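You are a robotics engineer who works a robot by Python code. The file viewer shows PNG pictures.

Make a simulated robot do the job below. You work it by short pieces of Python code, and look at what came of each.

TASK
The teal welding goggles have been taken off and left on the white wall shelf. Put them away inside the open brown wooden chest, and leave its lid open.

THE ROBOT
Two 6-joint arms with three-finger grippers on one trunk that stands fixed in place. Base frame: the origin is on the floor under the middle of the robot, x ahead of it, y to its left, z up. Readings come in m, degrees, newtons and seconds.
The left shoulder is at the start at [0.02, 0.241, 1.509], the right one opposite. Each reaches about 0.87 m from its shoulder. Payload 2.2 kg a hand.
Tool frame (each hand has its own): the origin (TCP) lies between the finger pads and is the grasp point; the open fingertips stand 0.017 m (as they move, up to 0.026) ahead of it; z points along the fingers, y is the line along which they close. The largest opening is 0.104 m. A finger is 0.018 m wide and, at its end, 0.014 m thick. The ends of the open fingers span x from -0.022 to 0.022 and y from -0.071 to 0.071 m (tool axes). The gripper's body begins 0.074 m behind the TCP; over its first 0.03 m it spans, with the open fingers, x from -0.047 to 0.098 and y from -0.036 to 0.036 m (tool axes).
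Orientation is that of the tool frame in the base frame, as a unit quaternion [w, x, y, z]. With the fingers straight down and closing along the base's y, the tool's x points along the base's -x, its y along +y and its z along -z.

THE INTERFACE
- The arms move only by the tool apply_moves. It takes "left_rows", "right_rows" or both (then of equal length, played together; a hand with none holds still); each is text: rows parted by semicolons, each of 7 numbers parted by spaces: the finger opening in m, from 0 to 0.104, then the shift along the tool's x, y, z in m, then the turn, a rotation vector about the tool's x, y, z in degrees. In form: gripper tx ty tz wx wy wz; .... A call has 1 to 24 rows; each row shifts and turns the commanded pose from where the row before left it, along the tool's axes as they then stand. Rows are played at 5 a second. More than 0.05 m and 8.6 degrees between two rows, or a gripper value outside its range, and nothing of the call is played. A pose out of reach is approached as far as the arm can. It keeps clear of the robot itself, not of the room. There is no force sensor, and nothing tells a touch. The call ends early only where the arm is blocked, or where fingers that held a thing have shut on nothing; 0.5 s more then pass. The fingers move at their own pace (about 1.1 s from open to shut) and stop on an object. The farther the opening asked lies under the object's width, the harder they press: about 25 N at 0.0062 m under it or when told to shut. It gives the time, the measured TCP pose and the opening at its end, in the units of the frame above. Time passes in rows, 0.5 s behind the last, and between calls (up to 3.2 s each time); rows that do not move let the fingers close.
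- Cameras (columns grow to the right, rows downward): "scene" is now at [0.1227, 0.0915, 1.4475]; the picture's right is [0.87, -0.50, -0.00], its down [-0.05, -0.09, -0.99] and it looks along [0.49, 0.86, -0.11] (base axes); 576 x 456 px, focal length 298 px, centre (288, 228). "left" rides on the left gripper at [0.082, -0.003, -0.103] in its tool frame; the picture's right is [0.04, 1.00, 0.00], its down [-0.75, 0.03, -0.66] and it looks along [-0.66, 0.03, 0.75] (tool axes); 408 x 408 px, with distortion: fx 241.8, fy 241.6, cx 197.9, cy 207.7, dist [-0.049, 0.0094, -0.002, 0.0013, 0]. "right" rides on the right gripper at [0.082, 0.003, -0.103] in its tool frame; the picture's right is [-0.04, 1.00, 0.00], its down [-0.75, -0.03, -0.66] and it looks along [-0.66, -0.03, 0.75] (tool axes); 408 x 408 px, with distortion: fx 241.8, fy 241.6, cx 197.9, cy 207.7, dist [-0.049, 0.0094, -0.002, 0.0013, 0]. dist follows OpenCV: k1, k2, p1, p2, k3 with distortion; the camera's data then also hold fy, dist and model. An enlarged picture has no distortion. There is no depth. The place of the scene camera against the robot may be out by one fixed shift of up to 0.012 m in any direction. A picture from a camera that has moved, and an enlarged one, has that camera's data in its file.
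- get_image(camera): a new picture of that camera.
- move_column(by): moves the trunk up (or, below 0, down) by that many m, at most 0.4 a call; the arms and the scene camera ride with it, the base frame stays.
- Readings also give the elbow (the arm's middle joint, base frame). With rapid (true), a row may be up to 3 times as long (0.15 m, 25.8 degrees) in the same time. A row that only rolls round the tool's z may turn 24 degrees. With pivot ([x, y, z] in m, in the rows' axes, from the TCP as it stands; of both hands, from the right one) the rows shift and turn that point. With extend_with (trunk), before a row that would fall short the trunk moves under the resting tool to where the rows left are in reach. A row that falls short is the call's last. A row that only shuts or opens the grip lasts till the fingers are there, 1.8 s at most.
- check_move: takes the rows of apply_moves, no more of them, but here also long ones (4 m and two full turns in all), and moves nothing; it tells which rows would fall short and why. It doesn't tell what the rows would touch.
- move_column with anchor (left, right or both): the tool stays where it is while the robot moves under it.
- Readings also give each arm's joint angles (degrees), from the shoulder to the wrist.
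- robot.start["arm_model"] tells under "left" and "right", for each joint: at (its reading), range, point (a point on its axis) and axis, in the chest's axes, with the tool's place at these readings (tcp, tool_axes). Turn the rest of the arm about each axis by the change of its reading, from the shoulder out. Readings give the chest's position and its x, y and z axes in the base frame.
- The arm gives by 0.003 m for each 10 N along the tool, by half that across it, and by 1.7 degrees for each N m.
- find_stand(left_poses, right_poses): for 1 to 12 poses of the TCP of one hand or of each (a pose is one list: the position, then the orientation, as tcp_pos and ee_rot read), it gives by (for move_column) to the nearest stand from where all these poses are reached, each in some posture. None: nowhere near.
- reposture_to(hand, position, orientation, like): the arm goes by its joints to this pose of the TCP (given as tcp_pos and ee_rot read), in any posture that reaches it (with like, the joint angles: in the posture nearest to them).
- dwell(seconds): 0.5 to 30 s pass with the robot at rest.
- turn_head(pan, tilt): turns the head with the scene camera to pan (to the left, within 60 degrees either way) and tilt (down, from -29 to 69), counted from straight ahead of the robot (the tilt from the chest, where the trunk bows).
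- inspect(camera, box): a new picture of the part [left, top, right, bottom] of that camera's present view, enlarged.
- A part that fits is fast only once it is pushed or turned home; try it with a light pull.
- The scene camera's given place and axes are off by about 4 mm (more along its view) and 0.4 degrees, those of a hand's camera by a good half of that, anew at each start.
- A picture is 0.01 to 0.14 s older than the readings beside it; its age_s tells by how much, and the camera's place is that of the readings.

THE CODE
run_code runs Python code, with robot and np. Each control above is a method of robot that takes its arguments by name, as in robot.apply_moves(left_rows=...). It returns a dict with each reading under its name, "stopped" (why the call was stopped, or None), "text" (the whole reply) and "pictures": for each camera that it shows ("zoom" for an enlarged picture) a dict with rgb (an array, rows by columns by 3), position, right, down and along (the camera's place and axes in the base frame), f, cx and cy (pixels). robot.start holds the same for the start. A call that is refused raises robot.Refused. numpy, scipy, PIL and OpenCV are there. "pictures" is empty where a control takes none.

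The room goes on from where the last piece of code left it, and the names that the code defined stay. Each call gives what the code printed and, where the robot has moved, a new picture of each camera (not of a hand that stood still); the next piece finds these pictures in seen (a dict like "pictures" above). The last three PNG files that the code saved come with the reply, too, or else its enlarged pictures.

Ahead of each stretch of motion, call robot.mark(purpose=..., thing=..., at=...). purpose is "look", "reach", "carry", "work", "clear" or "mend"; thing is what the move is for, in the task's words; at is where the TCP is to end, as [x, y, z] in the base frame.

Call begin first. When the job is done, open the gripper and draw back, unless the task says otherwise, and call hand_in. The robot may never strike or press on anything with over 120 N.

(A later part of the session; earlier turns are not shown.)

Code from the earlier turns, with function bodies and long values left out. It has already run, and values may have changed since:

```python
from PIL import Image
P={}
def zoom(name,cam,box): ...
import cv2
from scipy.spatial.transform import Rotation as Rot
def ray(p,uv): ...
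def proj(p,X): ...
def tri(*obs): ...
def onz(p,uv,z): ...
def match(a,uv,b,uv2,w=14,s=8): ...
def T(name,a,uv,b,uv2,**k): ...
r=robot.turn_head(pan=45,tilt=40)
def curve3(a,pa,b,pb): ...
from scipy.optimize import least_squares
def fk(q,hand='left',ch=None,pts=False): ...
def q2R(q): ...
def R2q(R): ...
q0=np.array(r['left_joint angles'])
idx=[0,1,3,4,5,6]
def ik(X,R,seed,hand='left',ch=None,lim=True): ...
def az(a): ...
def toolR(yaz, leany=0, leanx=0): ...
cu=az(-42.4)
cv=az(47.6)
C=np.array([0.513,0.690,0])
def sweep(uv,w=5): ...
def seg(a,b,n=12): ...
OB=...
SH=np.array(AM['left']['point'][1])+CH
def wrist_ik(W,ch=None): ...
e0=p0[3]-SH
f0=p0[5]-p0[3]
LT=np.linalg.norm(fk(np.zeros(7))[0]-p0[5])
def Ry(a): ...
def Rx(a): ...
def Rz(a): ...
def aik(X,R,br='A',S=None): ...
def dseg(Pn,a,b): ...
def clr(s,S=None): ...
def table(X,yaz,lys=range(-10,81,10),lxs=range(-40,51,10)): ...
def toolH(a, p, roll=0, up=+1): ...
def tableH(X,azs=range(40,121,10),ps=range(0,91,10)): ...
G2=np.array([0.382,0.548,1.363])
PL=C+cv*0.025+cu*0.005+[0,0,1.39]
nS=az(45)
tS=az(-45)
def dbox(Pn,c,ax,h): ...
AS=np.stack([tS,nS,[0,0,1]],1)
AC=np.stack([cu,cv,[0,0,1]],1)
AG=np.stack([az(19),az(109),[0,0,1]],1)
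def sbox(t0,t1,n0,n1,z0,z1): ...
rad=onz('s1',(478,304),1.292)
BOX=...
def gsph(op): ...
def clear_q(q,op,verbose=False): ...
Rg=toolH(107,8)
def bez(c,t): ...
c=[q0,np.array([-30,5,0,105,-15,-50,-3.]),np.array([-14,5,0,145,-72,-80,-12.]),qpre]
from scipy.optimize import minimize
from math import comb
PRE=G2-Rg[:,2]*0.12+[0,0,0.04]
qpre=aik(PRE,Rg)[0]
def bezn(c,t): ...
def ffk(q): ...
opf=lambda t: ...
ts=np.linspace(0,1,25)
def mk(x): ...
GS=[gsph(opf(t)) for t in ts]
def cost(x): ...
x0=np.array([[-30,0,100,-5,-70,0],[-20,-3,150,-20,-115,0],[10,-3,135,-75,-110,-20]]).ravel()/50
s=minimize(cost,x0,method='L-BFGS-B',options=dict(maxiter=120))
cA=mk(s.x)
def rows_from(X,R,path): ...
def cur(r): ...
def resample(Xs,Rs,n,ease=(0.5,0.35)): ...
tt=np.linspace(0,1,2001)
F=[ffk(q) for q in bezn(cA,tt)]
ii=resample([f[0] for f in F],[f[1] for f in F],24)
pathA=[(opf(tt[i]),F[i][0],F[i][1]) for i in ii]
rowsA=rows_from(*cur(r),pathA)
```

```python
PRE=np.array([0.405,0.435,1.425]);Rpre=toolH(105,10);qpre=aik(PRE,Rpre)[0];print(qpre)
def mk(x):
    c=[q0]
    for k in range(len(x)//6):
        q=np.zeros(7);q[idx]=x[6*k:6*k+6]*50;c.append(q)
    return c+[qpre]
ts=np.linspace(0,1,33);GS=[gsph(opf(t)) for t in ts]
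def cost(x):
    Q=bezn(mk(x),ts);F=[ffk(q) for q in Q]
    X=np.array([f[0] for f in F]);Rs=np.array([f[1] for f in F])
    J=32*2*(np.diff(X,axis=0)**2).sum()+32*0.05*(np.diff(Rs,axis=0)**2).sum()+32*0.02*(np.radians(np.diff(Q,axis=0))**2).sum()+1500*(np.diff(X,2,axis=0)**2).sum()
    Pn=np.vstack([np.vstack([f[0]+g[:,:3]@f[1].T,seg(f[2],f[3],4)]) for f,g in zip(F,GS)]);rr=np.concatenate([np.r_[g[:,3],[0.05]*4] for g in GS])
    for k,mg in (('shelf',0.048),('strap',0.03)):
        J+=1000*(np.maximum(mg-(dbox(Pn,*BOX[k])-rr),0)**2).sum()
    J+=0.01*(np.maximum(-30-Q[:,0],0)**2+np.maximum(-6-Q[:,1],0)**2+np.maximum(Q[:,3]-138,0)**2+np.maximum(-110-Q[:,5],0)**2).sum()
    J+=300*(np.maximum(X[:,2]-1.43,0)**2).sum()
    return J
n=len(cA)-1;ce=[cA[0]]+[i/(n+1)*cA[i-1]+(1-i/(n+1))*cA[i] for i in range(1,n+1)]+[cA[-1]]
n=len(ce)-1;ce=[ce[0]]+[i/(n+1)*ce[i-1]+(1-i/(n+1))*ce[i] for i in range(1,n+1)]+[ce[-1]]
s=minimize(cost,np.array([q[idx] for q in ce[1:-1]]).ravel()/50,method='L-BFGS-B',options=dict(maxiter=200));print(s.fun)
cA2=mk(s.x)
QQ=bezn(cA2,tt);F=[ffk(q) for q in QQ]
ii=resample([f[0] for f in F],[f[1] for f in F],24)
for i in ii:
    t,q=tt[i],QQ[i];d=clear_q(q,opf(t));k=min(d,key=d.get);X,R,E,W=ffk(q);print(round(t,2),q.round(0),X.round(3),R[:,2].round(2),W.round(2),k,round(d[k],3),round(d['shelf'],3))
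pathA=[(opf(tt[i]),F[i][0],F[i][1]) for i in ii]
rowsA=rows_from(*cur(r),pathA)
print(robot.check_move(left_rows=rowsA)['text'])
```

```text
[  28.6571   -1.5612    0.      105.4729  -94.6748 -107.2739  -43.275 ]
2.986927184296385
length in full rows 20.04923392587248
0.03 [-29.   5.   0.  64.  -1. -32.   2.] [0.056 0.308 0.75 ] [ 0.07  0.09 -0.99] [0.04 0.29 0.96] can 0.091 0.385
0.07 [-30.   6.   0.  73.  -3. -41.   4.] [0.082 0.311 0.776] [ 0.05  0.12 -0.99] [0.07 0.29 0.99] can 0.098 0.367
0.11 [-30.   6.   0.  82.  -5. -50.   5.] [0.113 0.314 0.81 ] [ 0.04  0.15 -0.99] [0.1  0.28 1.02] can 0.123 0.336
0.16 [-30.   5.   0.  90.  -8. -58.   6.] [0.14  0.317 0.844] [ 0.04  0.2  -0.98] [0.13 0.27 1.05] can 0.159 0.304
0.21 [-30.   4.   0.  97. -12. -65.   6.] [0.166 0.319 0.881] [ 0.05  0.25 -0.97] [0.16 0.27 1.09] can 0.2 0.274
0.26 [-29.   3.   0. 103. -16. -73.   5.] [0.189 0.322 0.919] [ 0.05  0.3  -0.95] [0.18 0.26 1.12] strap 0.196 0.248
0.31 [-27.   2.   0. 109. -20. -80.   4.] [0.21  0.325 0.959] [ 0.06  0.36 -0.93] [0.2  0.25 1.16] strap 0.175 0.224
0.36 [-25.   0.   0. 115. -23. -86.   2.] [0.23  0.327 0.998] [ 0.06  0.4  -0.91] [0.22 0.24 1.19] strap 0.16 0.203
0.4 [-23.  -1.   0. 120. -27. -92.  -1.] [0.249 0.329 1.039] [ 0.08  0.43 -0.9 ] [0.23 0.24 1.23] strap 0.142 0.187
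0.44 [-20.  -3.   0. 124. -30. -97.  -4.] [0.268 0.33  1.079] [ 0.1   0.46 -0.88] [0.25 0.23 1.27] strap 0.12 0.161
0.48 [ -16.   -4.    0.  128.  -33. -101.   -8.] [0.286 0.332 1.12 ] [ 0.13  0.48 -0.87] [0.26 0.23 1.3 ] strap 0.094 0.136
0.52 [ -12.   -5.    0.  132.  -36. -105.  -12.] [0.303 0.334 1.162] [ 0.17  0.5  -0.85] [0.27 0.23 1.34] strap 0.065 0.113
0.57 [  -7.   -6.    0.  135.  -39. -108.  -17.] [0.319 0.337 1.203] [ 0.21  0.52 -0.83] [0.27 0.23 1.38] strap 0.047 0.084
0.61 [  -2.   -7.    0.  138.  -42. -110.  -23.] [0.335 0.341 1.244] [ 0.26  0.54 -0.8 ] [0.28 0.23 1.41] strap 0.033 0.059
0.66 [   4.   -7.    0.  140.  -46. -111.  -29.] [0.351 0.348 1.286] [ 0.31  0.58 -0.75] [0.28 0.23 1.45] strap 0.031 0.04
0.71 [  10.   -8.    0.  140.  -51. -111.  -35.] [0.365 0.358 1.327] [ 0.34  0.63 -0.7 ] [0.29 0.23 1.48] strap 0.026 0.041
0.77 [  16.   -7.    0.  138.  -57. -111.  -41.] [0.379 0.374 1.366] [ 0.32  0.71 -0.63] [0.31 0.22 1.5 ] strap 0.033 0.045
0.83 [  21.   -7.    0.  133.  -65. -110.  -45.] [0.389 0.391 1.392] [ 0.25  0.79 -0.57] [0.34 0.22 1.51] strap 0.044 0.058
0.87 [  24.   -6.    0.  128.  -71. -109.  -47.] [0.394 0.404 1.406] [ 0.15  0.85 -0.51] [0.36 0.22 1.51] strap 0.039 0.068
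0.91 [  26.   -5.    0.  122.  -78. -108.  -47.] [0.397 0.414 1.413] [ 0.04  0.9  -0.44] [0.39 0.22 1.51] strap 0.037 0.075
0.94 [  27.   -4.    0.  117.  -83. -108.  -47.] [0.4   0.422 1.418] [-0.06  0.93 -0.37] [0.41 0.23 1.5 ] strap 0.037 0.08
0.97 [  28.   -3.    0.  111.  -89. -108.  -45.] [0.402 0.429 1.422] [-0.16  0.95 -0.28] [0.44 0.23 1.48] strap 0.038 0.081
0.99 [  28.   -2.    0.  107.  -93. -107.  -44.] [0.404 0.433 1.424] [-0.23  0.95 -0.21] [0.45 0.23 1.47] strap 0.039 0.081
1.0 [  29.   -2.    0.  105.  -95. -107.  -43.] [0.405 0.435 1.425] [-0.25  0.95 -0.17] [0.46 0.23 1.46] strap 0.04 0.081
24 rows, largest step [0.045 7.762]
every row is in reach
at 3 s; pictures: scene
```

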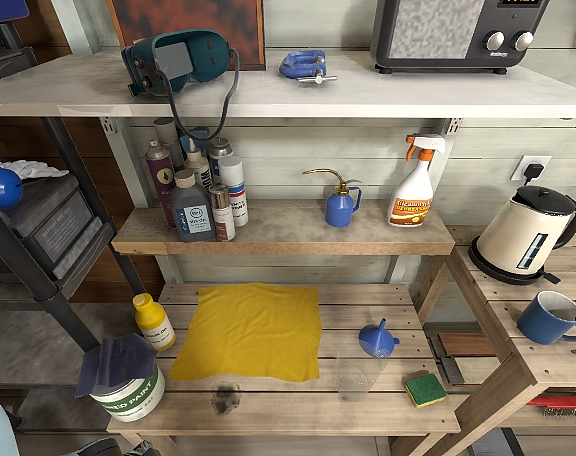

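```python
robot.mark(purpose='look',thing='teal welding goggles and brown wooden chest',at=[0.041,0.306,0.734])
r=robot.turn_head(pan=60,tilt=-6)
P['s3']=robot.get_image(camera='scene')['pictures']['scene']
def zat(name,X,w=115,cam='scene',ref=None):
    ref=P['s3'] if ref is None else ref
    H,W=ref['rgb'].shape[:2]
    u,v=proj(ref,X)[0];h=w*H/W
    l=int(np.clip(u-w/2,0,W-w));t=int(np.clip(v-h/2,0,H-h))
    return zoom(name,cam,[l,t,l+w,int(t+h)])
zat('bin3',[0.12,0.6,1.49],200)
zat('c3l',[0.40,0.75,1.40],96)
zat('c3r',[0.55,0.6,1.36],96)
zat('g3',[0.375,0.535,1.325],125);
```

```text
bin3 {'position': array([0.1323, 0.0785, 1.5095]), 'right': array([ 0.784 , -0.6207, -0.0001]), 'down': array([ 0.0644,  0.0815, -0.9946]), 'along': array([0.6174, 0.7798, 0.1039]), 'f': 857.0, 'cx': 829.4, 'cy': 98.4, 'age_s': 0.037} (456, 576, 3)
c3l {'position': array([0.1323, 0.0785, 1.5095]), 'right': array([ 0.784 , -0.6207, -0.0001]), 'down': array([ 0.0644,  0.0815, -0.9946]), 'along': array([0.6174, 0.7798, 0.1039]), 'f': 1785.4, 'cx': 834.0, 'cy': -246.0, 'age_s': 0.037} (456, 576, 3)
c3r {'position': array([0.1323, 0.0785, 1.5095]), 'right': array([ 0.784 , -0.6207, -0.0001]), 'down': array([ 0.0644,  0.0815, -0.9946]), 'along': array([0.6174, 0.7798, 0.1039]), 'f': 1785.4, 'cx': 282.0, 'cy': -372.0, 'age_s': 0.037} (456, 576, 3)
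g3 {'position': array([0.1323, 0.0785, 1.5095]), 'right': array([ 0.784 , -0.6207, -0.0001]), 'down': array([ 0.0644,  0.0815, -0.9946]), 'along': array([0.6174, 0.7798, 0.1039]), 'f': 1371.2, 'cx': 553.0, 'cy': -435.6, 'age_s': 0.037} (456, 576, 3)
at 4 s; pictures: scene, c3l.png, c3r.png, g3.png
```

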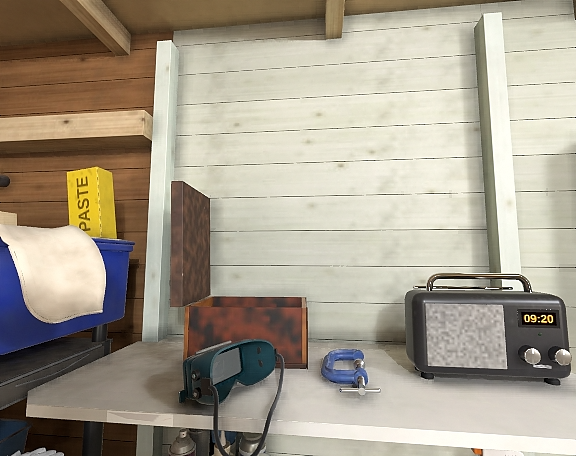

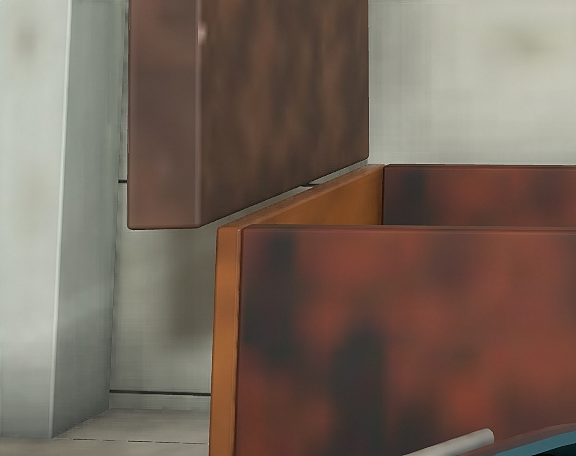

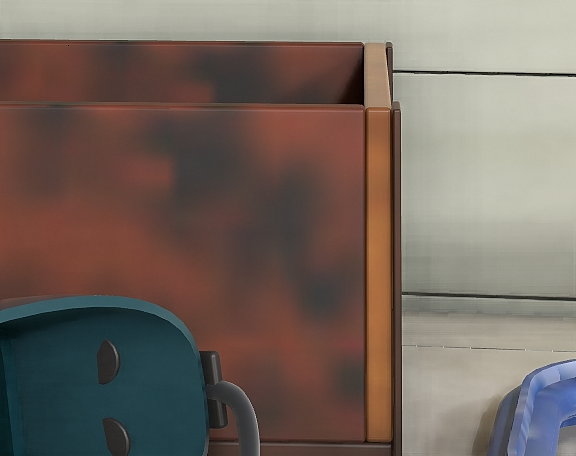

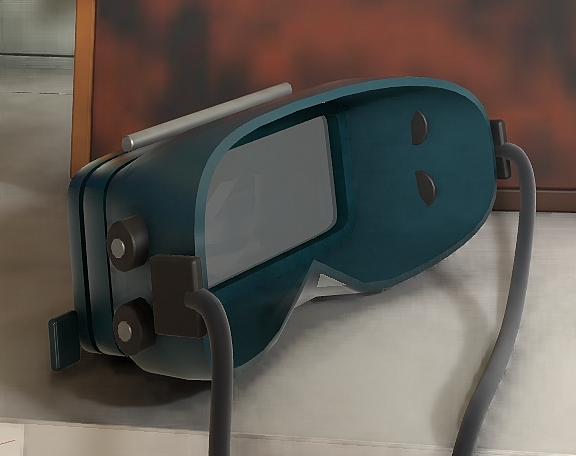

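```python
print(r['head pan, tilt'])
print('rivet1',tri(('g0',(121,195)),('g1',(122.3,221)),('g2',(92,183)),('g3',(117,248))))
print('rivet2',tri(('g0',(131,272)),('g1',(132,297.2)),('g2',(126,269)),('g3',(124,331))))
print('hinge l',tri(('g0',(122,116)),('g1',(123,130)),('g2',(76,97)),('g3',(127,144))))
print('hinge r',tri(('g1',(277,89)),('g3',(289,88))))
print('FL',tri(('c0l',(211,197)),('c1l',(213,208)),('c3l',(241,229))))
print('BL',tri(('c0l',(333,177)),('c1l',(333.3,164)),('c3l',(385,166))))
print('FR',tri(('c0r',(388,88)),('c1r',(384.5,105)),('c3r',(365,110))))
print('BR',tri(('c0r',(378,63)),('c1r',(375.3,55)),('c3r',(364,44))))
print('cloth r',tri(('s0',(170,206)),('s1',(170.9,231)),('s3',(102,313))))
robot.mark(purpose='reach',thing='teal welding goggles',at=PRE.tolist())
r=robot.apply_moves(left_rows=rowsA)
print(r['text'])
```

```text
[51.6, -6.0]
rivet1 [0.3047 0.5151 1.3413]
rivet2 [0.3064 0.512  1.3172]
hinge l [0.3265 0.5645 1.3568]
hinge r [0.4009 0.5873 1.3586]
FL [0.3594 0.6887 1.4117]
BL [0.4731 0.8259 1.4109]
FR [0.537  0.5443 1.4101]
BR [0.6488 0.6731 1.4104]
cloth r [0.1953 0.5926 1.4319]
time: 7.7
left_tcp_pos: [0.357, 0.3526, 1.3071]
left_ee_rot: [0.182, -0.013, 0.929, 0.323]
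left_opening: 0.0396
left_joint angles: [6.2, -9.0, 0.0, 140.5, -49.8, -110.3, -33.1]
left_elbow: [0.0863, 0.1867, 1.214]
left hand out of reach, approached as far as the arm can: row 16 (row 16: the arm would meet the robot's body; short by 0.021 m and 2.0 degrees)
right_tcp_pos: [0.5147, -0.2414, 1.1561]
right_ee_rot: [0.0, 0.0, 1.0, 0.001]
right_opening: 0.1041
right_joint angles: [29.2, -0.1, 0.0, 85.4, -0.1, -114.7, 0.0]
right_elbow: [0.2119, -0.2414, 1.2666]
left joints allow a turn about the tool's z of: [140.0, 0.0]
trunk travel left (down, up): [-0.741, 0.001]
chest position: [-0.0005, 0.0001, 1.5491]
chest axes: [[1.0, 0.0001, 0.0006], [-0.0001, 1.0, -0.0001], [-0.0006, 0.0001, 1.0]]
head pan, tilt: [51.6, -6.0]
at 8 s; pictures: scene, left
```

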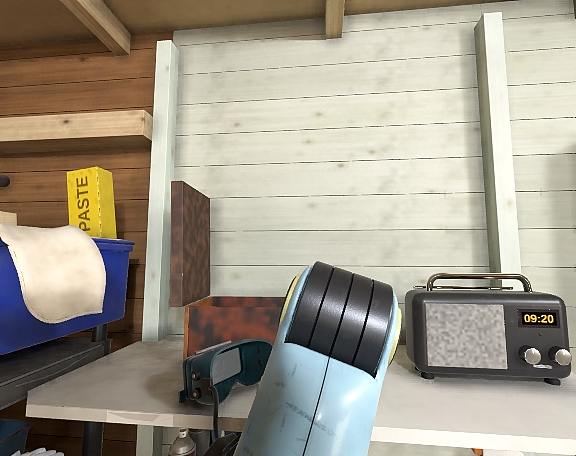

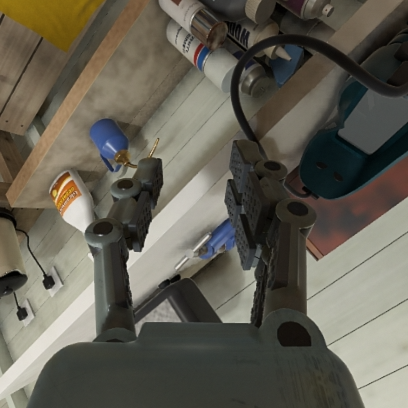

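```python
P['h1']=seen['left'];P['s4']=seen['scene']
zoom('h1z','left',[215,20,408,213]);
print({a:b for a,b in P['h1'].items() if a!='rgb'})
qs=np.array(r['left_joint angles']);print(ffk(qs)[3])
Xc,Rc=cur(r)
qs=aik(Xc,Rc)[0];print(qs)
cB=[qs,np.array([15,-7,0,136,-60,-111,-41.]),np.array([25,-5,0,122,-78,-109,-47.]),qpre]
QQ=bezn(cB,tt);F=[ffk(q) for q in QQ]
ii=resample([f[0] for f in F],[f[1] for f in F],10)
for i in ii:
    t,q=tt[i],QQ[i];d=clear_q(q,0.04);k=min(d,key=d.get);X,R,E,W=ffk(q);print(round(t,2),q.round(0),X.round(3),R[:,2].round(2),W.round(3),k,round(d[k],3),round(d['shelf'],3))
pathB=[(0.04,F[i][0],F[i][1]) for i in ii]
rowsB=rows_from(Xc,Rc,pathB)
c_=robot.check_move(left_rows=rowsB);print(c_['text'],c_.keys())
```

```text
h1z {'position': array([0.2457, 0.2934, 1.3519]), 'right': array([-0.1789,  0.7937,  0.5814]), 'down': array([ 0.4841, -0.4435,  0.7544]), 'along': array([ 0.8565,  0.4164, -0.3049]), 'f': 486.7, 'cx': -34.5, 'cy': 395.5, 'age_s': 0.02} (408, 408, 3)
{'position': array([0.2457, 0.2934, 1.3519]), 'right': array([-0.1789,  0.7937,  0.5814]), 'down': array([ 0.4841, -0.4435,  0.7544]), 'along': array([ 0.8565,  0.4164, -0.3049]), 'f': 241.8, 'cx': 197.9, 'cy': 207.7, 'fy': 241.6, 'dist': array([-0.049 ,  0.0094, -0.002 ,  0.0013,  0.    ]), 'model': 'radial', 'age_s': 0.02}
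[0.2858 0.2225 1.4612]
[   6.39     -8.0526    0.      140.2768  -48.8855 -110.7325  -32.3131]
length in full rows 6.138577555891093
0.09 [   9.   -8.    0.  139.  -52. -111.  -35.] [0.363 0.361 1.319] [ 0.31  0.65 -0.7 ] [0.297 0.224 1.468] strap 0.023 0.036
0.23 [  12.   -7.    0.  136.  -58. -111.  -38.] [0.371 0.374 1.337] [ 0.26  0.71 -0.65] [0.315 0.224 1.476] strap 0.014 0.032
0.37 [  16.   -6.    0.  132.  -64. -110.  -41.] [0.379 0.388 1.354] [ 0.2   0.77 -0.6 ] [0.337 0.224 1.482] strap 0.018 0.028
0.49 [  19.   -6.    0.  128.  -69. -110.  -42.] [0.385 0.4   1.369] [ 0.12  0.83 -0.55] [0.359 0.224 1.485] strap 0.027 0.034
0.61 [  22.   -5.    0.  123.  -75. -109.  -44.] [0.39  0.41  1.383] [ 0.04  0.87 -0.48] [0.38  0.224 1.486] strap 0.019 0.045
0.71 [  24.   -4.    0.  119.  -80. -109.  -44.] [0.394 0.418 1.396] [-0.03  0.91 -0.42] [0.401 0.225 1.484] strap 0.019 0.057
0.81 [  26.   -3.    0.  115.  -85. -108.  -44.] [0.398 0.425 1.407] [-0.11  0.93 -0.34] [0.421 0.227 1.48 ] strap 0.024 0.068
0.9 [  27.   -3.    0.  110.  -90. -108.  -44.] [0.401 0.43  1.416] [-0.18  0.95 -0.27] [0.44  0.229 1.473] strap 0.032 0.075
0.97 [  28.   -2.    0.  107.  -93. -107.  -44.] [0.404 0.434 1.422] [-0.23  0.95 -0.2 ] [0.453 0.232 1.466] strap 0.038 0.079
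1.0 [  29.   -2.    0.  105.  -95. -107.  -43.] [0.405 0.435 1.425] [-0.25  0.95 -0.17] [0.459 0.233 1.462] strap 0.04 0.081
10 rows, largest step [0.024 6.271]
every row is in reach dict_keys(['stopped', 'text', 'every row is in reach', 'pictures'])
at 8 s; pictures: scene, h1z.png
```

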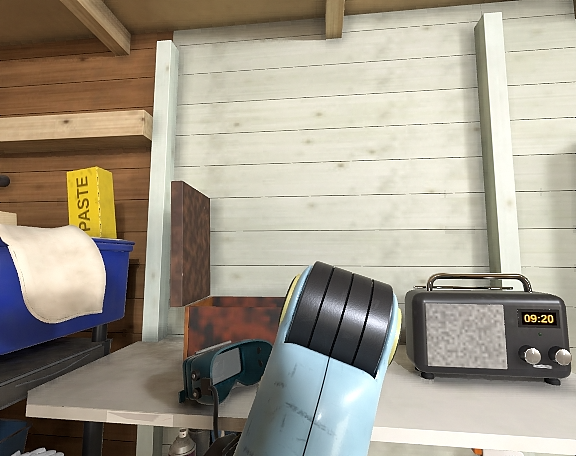

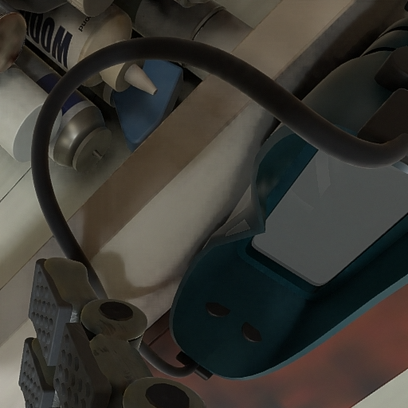

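```python
print('vent1',tri(('g1',(410.2,132.8)),('g3',(419,128)),('h1z',(252,332))))
print('vent2',tri(('g1',(416.2,191.5)),('g3',(425,187)),('h1z',(217,309))))
print('nose',tri(('g1',(309,250)),('g3',(313,260)),('h1z',(266,231))))
print('lensTR',tri(('g1',(314,120.8)),('g3',(326,117)),('h1z',(319,286))))
print('clamp',tri(('cl1',(354,338)),('h1',(192,256))))
print('edge proj',proj(P['h1z'],[[0.36,0.446,1.293],[0.40,0.406,1.293]]))
robot.mark(purpose='reach',thing='teal welding goggles',at=PRE.tolist())
ii=resample([f[0] for f in F],[f[1] for f in F],9)
rowsB=rows_from(Xc,Rc,[(0.04,F[i][0],F[i][1]) for i in ii])
r=robot.apply_moves(left_rows=rowsB)
print(r['text'])
```

```text
vent1 [0.4624 0.5875 1.3326]
vent2 [0.4678 0.5896 1.3066]
nose [0.399  0.5642 1.3005]
lensTR [0.4298 0.6117 1.3368]
clamp [0.5179 0.3821 1.306 ]
edge proj [[145.7097 241.46  ]
 [ 33.4933 346.891 ]]
length in full rows 6.138577555891093
9 rows, largest step [0.026 7.127]
time: 9.9
left_tcp_pos: [0.4058, 0.434, 1.4253]
left_ee_rot: [-0.082, -0.098, 0.76, 0.637]
left_opening: 0.0396
left_joint angles: [28.8, -1.5, 0.0, 105.8, -94.5, -107.2, -43.7]
left_elbow: [0.2141, 0.2334, 1.2626]
right_tcp_pos: [0.5149, -0.2418, 1.156]
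right_ee_rot: [0.0, 0.0, 1.0, 0.001]
right_opening: 0.1041
right_joint angles: [29.2, -0.1, 0.0, 85.4, -0.1, -114.7, 0.0]
right_elbow: [0.2119, -0.2414, 1.2666]
left joints allow a turn about the tool's z of: [120.0, -210.0]
trunk travel left (down, up): [-0.741, 0.001]
chest position: [-0.0002, -0.0003, 1.5492]
chest axes: [[1.0, 0.0, 0.0004], [0.0, 1.0, 0.0001], [-0.0004, -0.0001, 1.0]]
head pan, tilt: [51.6, -6.0]
at 10 s; pictures: scene, left
```

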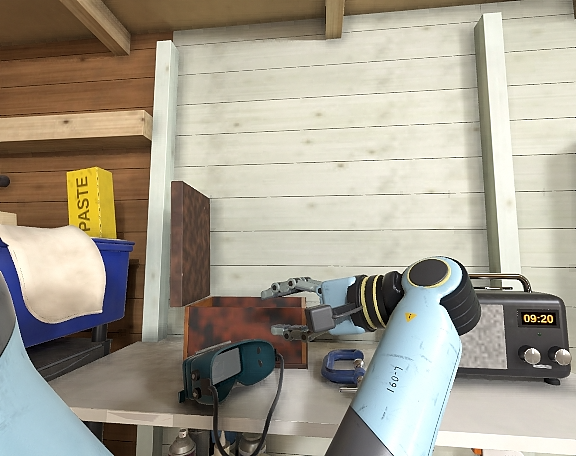

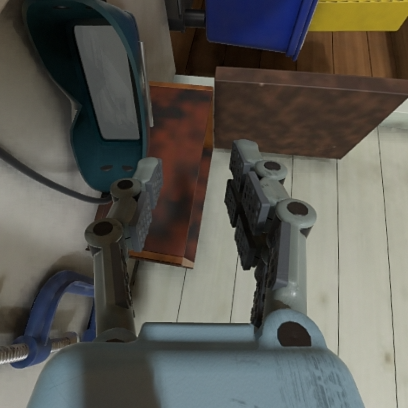

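```python
P['h2']=seen['left'];P['s5']=seen['scene'];r_h2=r
zoom('h2g','left',[0,0,210,210]);
zoom('h2c','left',[85,60,305,280]);
zoom('s5z','scene',[245,255,400,378]);
def big(n,s=2.5,gam=0.65):
    im=P[n]['rgb'].astype(float)/255;h,w=im.shape[:2]
    Image.fromarray((im**gam*255).astype(np.uint8)).resize((int(w*s),int(h*s)),Image.BICUBIC).save(n+'_big.png')
big('s5z',2,0.8);big('h2g',2);big('h2c',2)
```

```text
h2g {'position': array([0.3522, 0.3151, 1.4416]), 'right': array([-0.0813,  0.1596,  0.9838]), 'down': array([ 0.8934, -0.4259,  0.1429]), 'along': array([ 0.4418,  0.8906, -0.108 ]), 'f': 445.2, 'cx': 385.4, 'cy': 402.6, 'age_s': 0.02} (408, 408, 3)
h2c {'position': array([0.3522, 0.3151, 1.4416]), 'right': array([-0.0813,  0.1596,  0.9838]), 'down': array([ 0.8934, -0.4259,  0.1429]), 'along': array([ 0.4418,  0.8906, -0.108 ]), 'f': 437.6, 'cx': 210.0, 'cy': 274.1, 'age_s': 0.02} (408, 408, 3)
s5z {'position': array([0.1326, 0.0783, 1.5095]), 'right': array([ 0.784 , -0.6207, -0.0004]), 'down': array([ 0.0643,  0.0818, -0.9946]), 'along': array([0.6174, 0.7797, 0.104 ]), 'f': 1103.2, 'cx': 160.1, 'cy': -100.1, 'age_s': 0.036} (456, 576, 3)
at 10 s; pictures: s5z_big.png, h2g_big.png, h2c_big.png
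```

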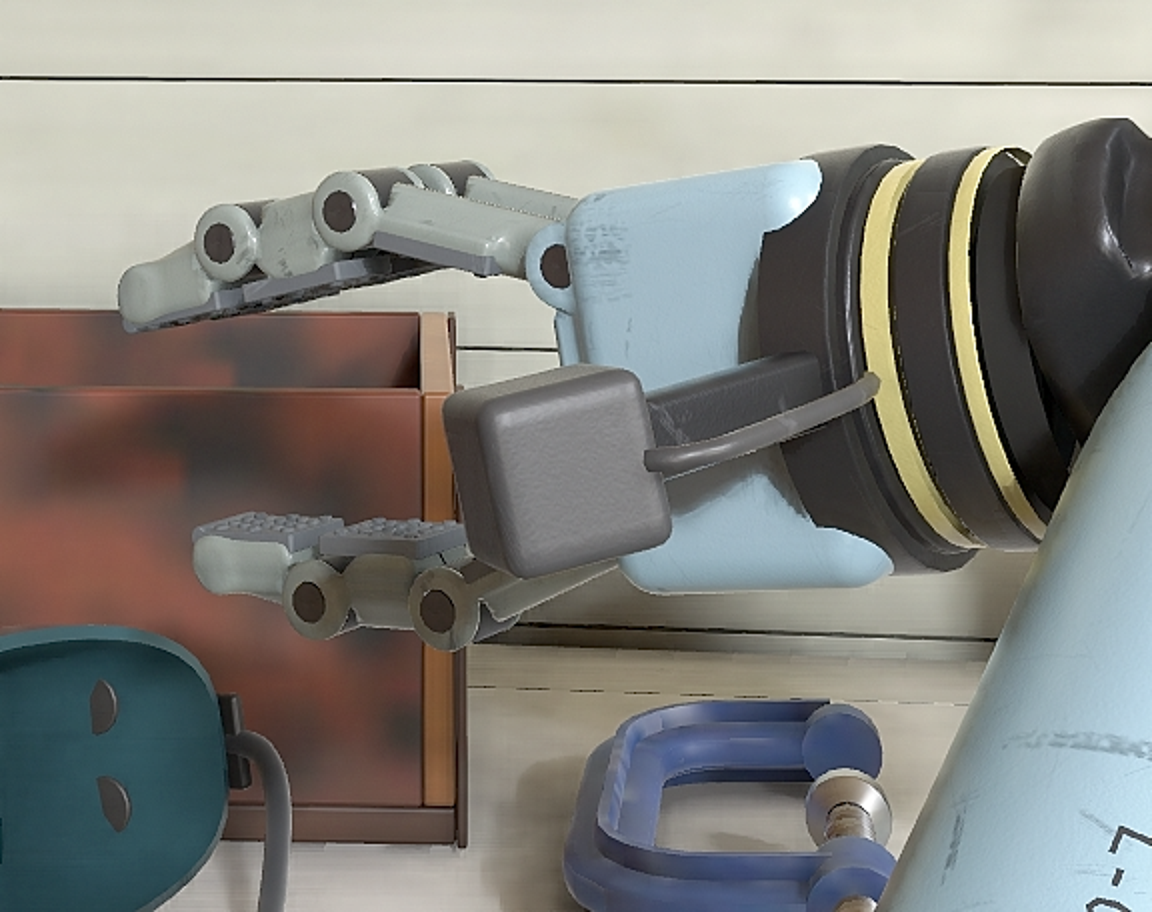

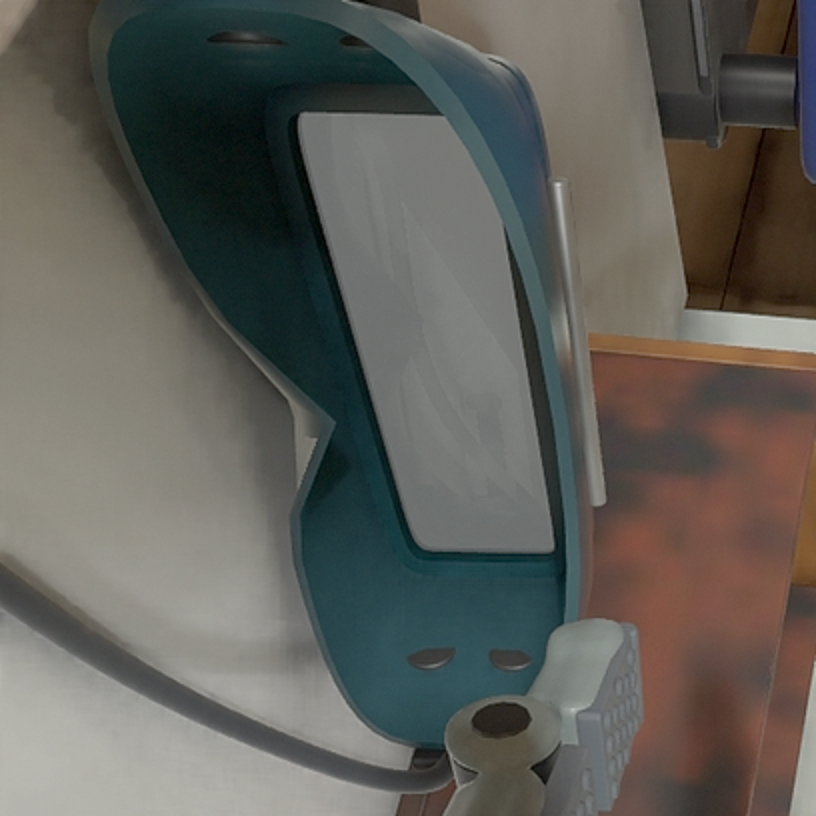

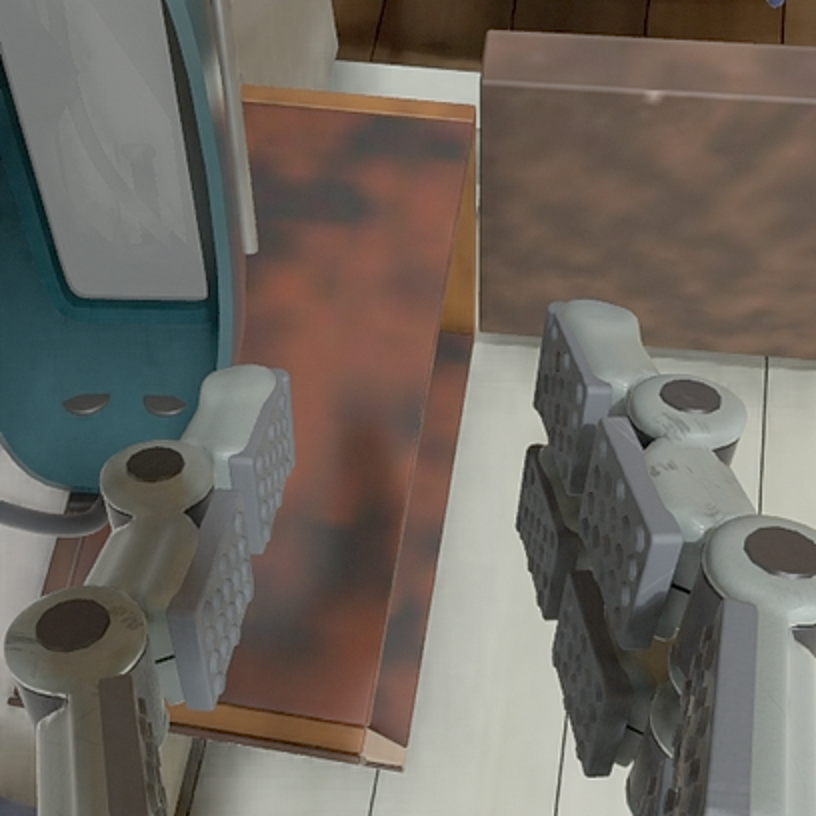

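```python
h=lambda u,v:((u+.5)/2-.5,(v+.5)/2-.5)
FE={'hingeL':{'g0':(122,116),'g1':(123,130),'g2':(76,97),'g3':(127,144),'h2g':h(560,180)},
'hingeR':{'g1':(276,90),'g3':(288,89),'h2g':h(598,504)},
'vent1':{'g0':(412,130),'g1':(410.2,132.8),'g2':(401,107),'g3':(419,128),'h1z':(252,332),'h2g':h(510,659)},
'vent2':{'g0':(418,189),'g1':(416.2,191.5),'g2':(417,173),'g3':(425,187),'h1z':(217,309),'h2g':h(432,658)},
'nose':{'g0':(311,237),'g1':(309,250),'g2':(312,229),'g3':(313,260),'h1z':(266,231),'h2g':h(335,423)},
'lensTR':{'g0':(314,118),'g1':(314,120.8),'g2':(297,97),'g3':(326,117),'h1z':(319,286),'h2g':h(552,551)},
'lensBR':{'g0':(326,222),'g1':(325,223),'g2':(332,219),'g3':(334,225),'h1z':(252,244),'h2g':h(420,547)},
'FL':{'c0l':(211,197),'c1l':(213,208),'c3l':(241,229),'h2c':h(471,123)},
'BL':{'c0l':(333,177),'c1l':(333.3,164),'c3l':(385,166),'h2c':h(472,336)},
'FR':{'c0r':(388,88),'c1r':(384.5,105),'c3r':(365,110),'h2c':h(364,726)},
'BR':{'c0r':(378,63),'c1r':(375.3,55),'c3r':(364,44),'h2c':h(407,747)},
'FRbot':{'c0r':(408,432),'c1r':(404.3,444.7),'g2w':(474,203)},
'FRplate':{'c0r':(383,402),'c1r':(379.6,414.6),'c3r':(367,442)},
'clamp':{'cl0':(362,309),'cl1':(354,338),'s2':(318.5,79),'h1':(192,256)},
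'rivet1':{'g0':(121,195),'g1':(122.3,221),'g2':(92,183),'g3':(117,248)},
'rivet2':{'g0':(131,272),'g1':(132,297.2),'g2':(126,269),'g3':(124,331)},
'strapR':{'g0':(497,152),'g1':(495,157.5),'g2':(490,127),'g3':(501,150)},
'strapL':{'g0':(197,236),'g1':(197.2,268.6),'g2':(181,220),'g3':(191,299)},
'tab':{'g0':(71,290),'g1':(73,305),'g2':(76,298),'g3':(64,341)},
'ud':{'s5z':h(218,243),'h2c':h(691,396)},'um':{'s5z':h(339,210),'h2c':h(783,552)},
'ld':{'s5z':h(309,601),'h2c':h(155,464)},'lm':{'s5z':h(437,611),'h2c':h(73,625)}}
def corr(n,x):
    p=dict(P[n]) if isinstance(n,str) else dict(n[0]);hand=(n[0]=='h') if isinstance(n,str) else n[1]
    A=np.stack([p['right'],p['down'],p['along']],1)
    if hand: p['position']=p['position']+A@x[6:9];A=A@Rot.from_rotvec(x[9:12]).as_matrix()
    else: p['position']=p['position']+x[0:3]+A@x[12:15];A=A@Rot.from_rotvec(x[3:6]).as_matrix()
    p['right'],p['down'],p['along']=A.T;return p
X2,R2=cur(r_h2)
def BA():
    names=list(FE);X0=np.array([tri(*FE[n].items()) for n in names])
    def res(x):
        cams={n:corr(n,x) for n in {k for f in FE.values() for k in f}}
        o=[x[0:3]/0.007,x[3:6]/0.005,x[6:9]/0.002,x[9:12]/0.003,x[12:15]/0.003]
        for i,n in enumerate(names):
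            X=x[15+3*i:18+3*i]
            for k,uv in FE[n].items(): o.append((proj(cams[k],X)[0]-uv)/(1.0 if cams[k]['f']<600 else 1.5))
            if n in('ud','um','ld','lm'):o.append([((X-X2)@R2[:,0]-(0.022 if n[0]=='u' else 0.009))/0.0015])
        return np.concatenate(o)
    s=least_squares(res,np.r_[np.zeros(15),X0.ravel()],loss='soft_l1',x_scale=0.001)
    return s.x[:15],{n:s.x[15+3*i:18+3*i] for i,n in enumerate(names)},s.fun
cx_,K,fun=BA();print(cx_,np.sqrt((fun**2).mean()),abs(fun).max())
for n,X in K.items():print(n,X, (R2.T@(X-X2)) if len(n)==2 and n.islower() else '')
def ctri(*obs): return tri(*[(corr(n,cx_),uv) for n,uv in obs])
for n in ['g1','g3','h2g','g2']:P['k'+n]=corr(n,cx_)
hm=(K['hingeL']+K['hingeR'])/2;gw=K['hingeR']-K['hingeL'];print(np.degrees(np.arctan2(gw[1],gw[0])),np.linalg.norm(gw));gw[2]=0;gw/=np.linalg.norm(gw);gf=np.array([-gw[1],gw[0],0])
GF=lambda X:np.stack([(X-hm)@gw,(X-hm)@gf,X[...,2]],-1)
for n in ['vent1','vent2','nose','lensTR','lensBR','rivet1','rivet2','strapR','strapL','tab']:print(n,GF(K[n]))
rim=curve3('kg3',[(215,152),(230,133),(260,114),(290,102),(320,93),(350,85),(385,78),(420,77)],'kg2',[(157,110),(160,90),(170,75),(190,64),(220,58),(260,49),(300,41),(340,37),(380,36),(410,40),(440,53),(465,77)])
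print(GF(rim))
print(GF(np.array([onz('kh2g',h(*uv),1.3665) for uv in [(470,100),(510,180),(537,250),(557,320),(570,400),(578,480),(580,560)]])))
```

```text
[-0.0025  0.0003 -0.0032 -0.0068 -0.0015 -0.0034  0.001   0.0005  0.0037
 -0.0003  0.0015  0.0013 -0.0003  0.0009 -0.001 ] 0.44620037262570666 2.1622236690445504
hingeL [0.3196 0.5577 1.3508] 
hingeR [0.3951 0.5839 1.3508] 
vent1 [0.4353 0.5506 1.3361] 
vent2 [0.4366 0.5474 1.3141] 
nose [0.3742 0.5228 1.3091] 
lensTR [0.4087 0.5781 1.3388] 
lensBR [0.4118 0.5742 1.2981] 
FL [0.355  0.6875 1.403 ] 
BL [0.4631 0.8137 1.4021] 
FR [0.5296 0.5401 1.4029] 
BR [0.6382 0.6658 1.4025] 
FRbot [0.5363 0.533  1.2863] 
FRplate [0.5278 0.5365 1.2972] 
clamp [0.5087 0.3783 1.3037] 
rivet1 [0.2975 0.507  1.3362] 
rivet2 [0.299  0.5036 1.3126] 
strapR [0.4574 0.5261 1.3298] 
strapL [0.3069 0.4731 1.33  ] 
tab [0.2951 0.544  1.2968] 
ud [0.3833 0.4313 1.4616] [ 0.0224  0.0363 -0.0032]
um [0.3909 0.4035 1.4692] [ 0.0221  0.0388 -0.033 ]
ld [0.3989 0.4224 1.3931] [ 0.0096 -0.0334 -0.0037]
lm [0.4069 0.394  1.3959] [ 0.009  -0.0357 -0.0333]
19.150036317692795 0.07998860019717703
vent1 [ 0.067  -0.0447  1.3361]
vent2 [ 0.0671 -0.0481  1.3141]
nose [ 0.0002 -0.0509  1.3091]
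lensTR [ 0.0509 -0.0099  1.3388]
lensBR [ 0.0525 -0.0146  1.2981]
rivet1 [-0.0775 -0.0406  1.3362]
rivet2 [-0.0772 -0.0444  1.3126]
strapR [ 0.0798 -0.075   1.3298]
strapL [-0.0798 -0.0757  1.33  ]
tab [-0.0676 -0.0049  1.2968]
(215, 152) [167.  78.] [0.3256 0.4999 1.3611]
(230, 133) [182.  68.] [0.3374 0.5142 1.3613]
(260, 114) [214.  58.] [0.3556 0.529  1.3607]
(290, 102) [247.  52.] [0.3709 0.536  1.3606]
(320, 93) [280.  45.] [0.3839 0.5376 1.3611]
(350, 85) [312.  40.] [0.397  0.5388 1.3615]
(385, 78) [351.  36.] [0.4126 0.5395 1.3614]
(420, 77) [390.  37.] [0.4265 0.5365 1.3601]
[[-0.0533 -0.0566  1.3611]
 [-0.0374 -0.0469  1.3613]
 [-0.0154 -0.0389  1.3607]
 [ 0.0014 -0.0373  1.3606]
 [ 0.0142 -0.0401  1.3611]
 [ 0.027  -0.0433  1.3615]
 [ 0.0419 -0.0477  1.3614]
 [ 0.0541 -0.0551  1.3601]]
[[-0.0639 -0.0742  1.3665]
 [-0.0518 -0.0637  1.3665]
 [-0.0396 -0.0563  1.3665]
 [-0.0261 -0.0511  1.3665]
 [-0.0099 -0.0498  1.3665]
 [ 0.0074 -0.0514  1.3665]
 [ 0.0247 -0.0568  1.3665]]
at 10 s; pictures: none, as the robot has not moved
```

```python
ks0,ks1,ks3=corr('s0',cx_),corr('s1',cx_),corr('s3',cx_)
print('cloth r',ctri(('s0',(170,206)),('s1',(170.9,231)),('s3',(102,313))))
im=P['bin3']['rgb'].copy()
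for u,v in proj(P['bin3'],OB): 
    if 0<u<576 and 0<v<456: cv2.circle(im,(int(u),int(v)),2,(255,0,0),-1)
im0=P['s0']['rgb'].copy()
im0=cv2.resize(im0[90:242,20:212],None,fx=3,fy=3,interpolation=cv2.INTER_CUBIC)
for u,v in (proj(P['s0'],OB)-[20,90])*3+1: 
    if 0<u<576 and 0<v<456: cv2.circle(im0,(int(u),int(v)),2,(255,0,0),-1)
Image.fromarray(np.hstack([im0,im])).save('ob.png')
cu=K['FR']-K['FL']+K['BR']-K['BL'];cu[2]=0;cu/=np.linalg.norm(cu);cv=np.array([-cu[1],cu[0],0]);CF=(K['FR']+K['FL'])/2*[1,1,0]
print(np.degrees(np.arctan2(cv[1],cv[0])),[(n,round((K[n]-CF)@cu,4),round((K[n]-CF)@cv,4)) for n in('FL','FR','BL','BR')])
GR=hm*[1,1,0]+gf*-0.040+[0,0,1.3575];print(GR)
tableH(GR,range(100,117,3),range(0,21,4));tableH(GR+[0,0,0.1],range(100,117,3),range(0,21,4))
OB0=OB.copy();OB=OB0+[-0.006,-0.008,-0.005]
tableH(CF+cv*0.108+cu*0.018+[0,0,1.383],range(50,71,4),range(40,61,4))
```

```text
cloth r [0.1909 0.5897 1.4242]
49.80289829532954 [('FL', np.float64(-0.1143), np.float64(-0.0)), ('FR', np.float64(0.1143), np.float64(0.0)), ('BL', np.float64(-0.1131), np.float64(0.1661)), ('BR', np.float64(0.1161), np.float64(0.1661))]
[0.3705 0.533  1.3575]
X [0.3705 0.533  1.3575]  cells: pitch/clearance cm
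 p\az      100      103      106      109      112      115
    0  *103/30  *105/30  *107/30  *109/30  *111/29  *113/29
    4  *106/29  *108/29  *110/29  *111/29  *113/29   115/29
    8  *109/29  *110/29  *112/29   114/29   116/29   118/29
   12  *112/28  *113/28   115/28   116/28   118/28   120/28
   16   115/28   116/28   118/28   119/28   121/28   122/28
   20   118/27   119/27   121/27   122/27   124/27   125/27
X [0.3705 0.533  1.4575]  cells: pitch/clearance cm
 p\az      100      103      106      109      112      115
    0  *105/28  *106/28  *108/28  *109/28  *111/28  *112/28
    4  *108/27  *109/27  *110/27  *112/28  *113/27   115/27
    8  *111/27  *112/27  *113/27   115/27   116/27   118/27
   12   115/26   116/26   117/27   118/27   119/27   120/27
   16   119/25   119/26   120/26   121/26   122/26   123/26
   20   122/25   123/25   124/25   124/25   125/25   126/26
X [0.5258 0.6847 1.383 ]  cells: pitch/clearance cm
 p\az       50       54       58       62       66       70
   40    80/ 4    83/ 5  * 86/ 7  * 88/ 8  * 90/10  * 92/11
   44    83/ 4    86/ 6  * 88/ 7  * 91/ 8  * 93/ 9  * 94/11
   48    86/ 5    89/ 6  * 91/ 7  * 93/ 8  * 95/ 9  * 96/11
   52    90/ 5  * 92/ 6  * 94/ 7  * 95/ 8  * 97/ 9  * 98/11
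   56    93/ 6  * 95/ 7  * 96/ 8  * 97/ 9  * 99/10  *100/11
   60  * 96/ 7  * 97/ 7  * 98/ 8  * 99/ 9  *100/10  *101/11
at 10 s; pictures: ob.png
```

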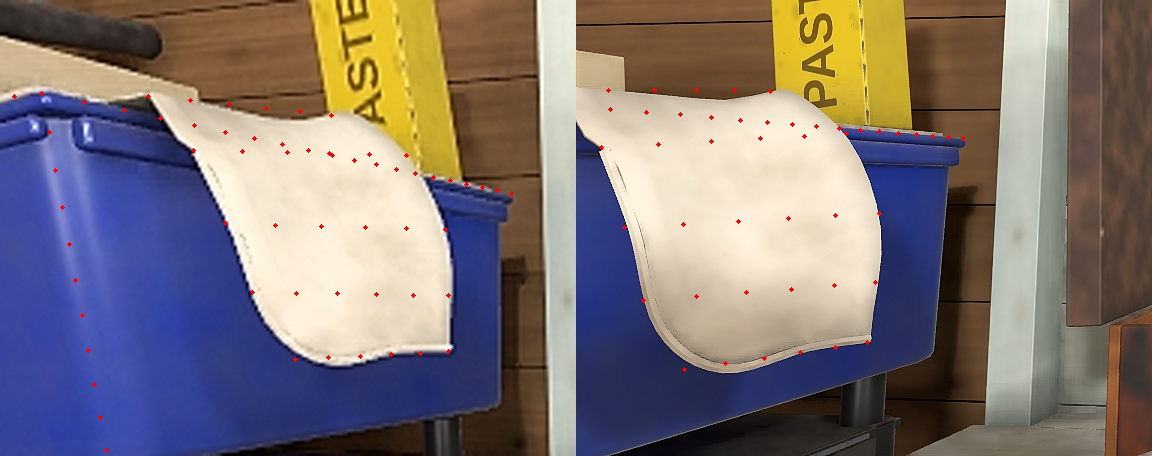

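```python
from scipy.spatial.transform import Slerp
def slerp(Ra,Rb,t): return Ra@Rot.from_rotvec(Rot.from_matrix(Ra.T@Rb).as_rotvec()*t).as_matrix()
Rg=toolH(108,7)
Xc,Rc=cur(r)
PI=GR-Rg[:,2]*0.05
tq=np.array([0.1,0.28,0.48,0.68,0.87,1.0])
Xs=bezn([Xc,PI-Rg[:,2]*0.035,PI],tq)
path=[(0.034,X,slerp(Rc,Rg,min(1,t*1.2))) for X,t in zip(Xs,tq)]
for _,X,R in path:print(X,aik(X,R)[0].round(1))
rows=rows_from(Xc,Rc,path)
c_=robot.check_move(left_rows=rows);print(c_['text'])
if c_['text'].startswith('every row'):
    robot.mark(purpose='reach',thing='teal welding goggles',at=GR.tolist())
    r=robot.apply_moves(left_rows=rows);print(r['text'])
    zoom('h3z','left',[90,20,310,240]);big('h3z',2)
    zoom('s6z','scene',[170,300,325,423]);big('s6z',2,0.8)
```

```text
[0.4039 0.4379 1.4143] [  27.4   -1.     0.   105.1  -93.9 -107.4  -41.6]
[0.4005 0.4456 1.3973] [  25.4    0.6    0.   104.1  -92.4 -108.   -38.8]
[0.3966 0.4553 1.3824] [  23.6    2.5    0.   103.2  -90.8 -108.8  -36.1]
[0.3925 0.4661 1.3718] [  22.3    4.6    0.   102.3  -89.2 -109.6  -34.1]
[0.3886 0.4775 1.3656] [  21.4    6.7    0.   101.9  -87.4 -110.2  -32.8]
[0.3858 0.4858 1.3636] [  20.8    8.4    0.   102.1  -85.7 -110.6  -32.5]
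6 rows, largest step [0.019 1.084]
every row is in reach
time: 11.6
left_tcp_pos: [0.3869, 0.4866, 1.3641]
left_ee_rot: [-0.105, -0.119, 0.74, 0.654]
left_opening: 0.0337
left_joint angles: [20.8, 8.7, 0.0, 102.4, -85.8, -110.9, -32.8]
left_elbow: [0.1697, 0.2924, 1.2433]
right_tcp_pos: [0.5149, -0.2416, 1.1562]
right_ee_rot: [0.0, 0.0, 1.0, 0.001]
right_opening: 0.1041
right_joint angles: [29.2, 0.0, 0.0, 85.4, 0.0, -114.7, 0.0]
right_elbow: [0.2119, -0.2414, 1.2666]
left joints allow a turn about the tool's z of: [140.0, -200.0]
trunk travel left (down, up): [-0.741, 0.001]
chest position: [-0.0003, -0.0, 1.5492]
chest axes: [[1.0, 0.0, 0.0004], [0.0, 1.0, -0.0001], [-0.0004, 0.0001, 1.0]]
head pan, tilt: [51.6, -6.0]
h3z {'position': array([0.34  , 0.3624, 1.3738]), 'right': array([-0.0758,  0.1026,  0.9919]), 'down': array([ 0.9188, -0.3793,  0.1095]), 'along': array([ 0.3874,  0.9196, -0.0656]), 'f': 434.0, 'cx': 200.8, 'cy': 348.5, 'age_s': 0.02} (408, 408, 3)
s6z {'position': array([0.1325, 0.0786, 1.5095]), 'right': array([ 0.784 , -0.6207, -0.0002]), 'down': array([ 0.0643,  0.0816, -0.9946]), 'along': array([0.6174, 0.7798, 0.1039]), 'f': 1103.2, 'cx': 438.1, 'cy': -266.9, 'age_s': 0.036} (456, 576, 3)
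at 12 s; pictures: scene, left, h3z_big.png, s6z.png, s6z_big.png
```

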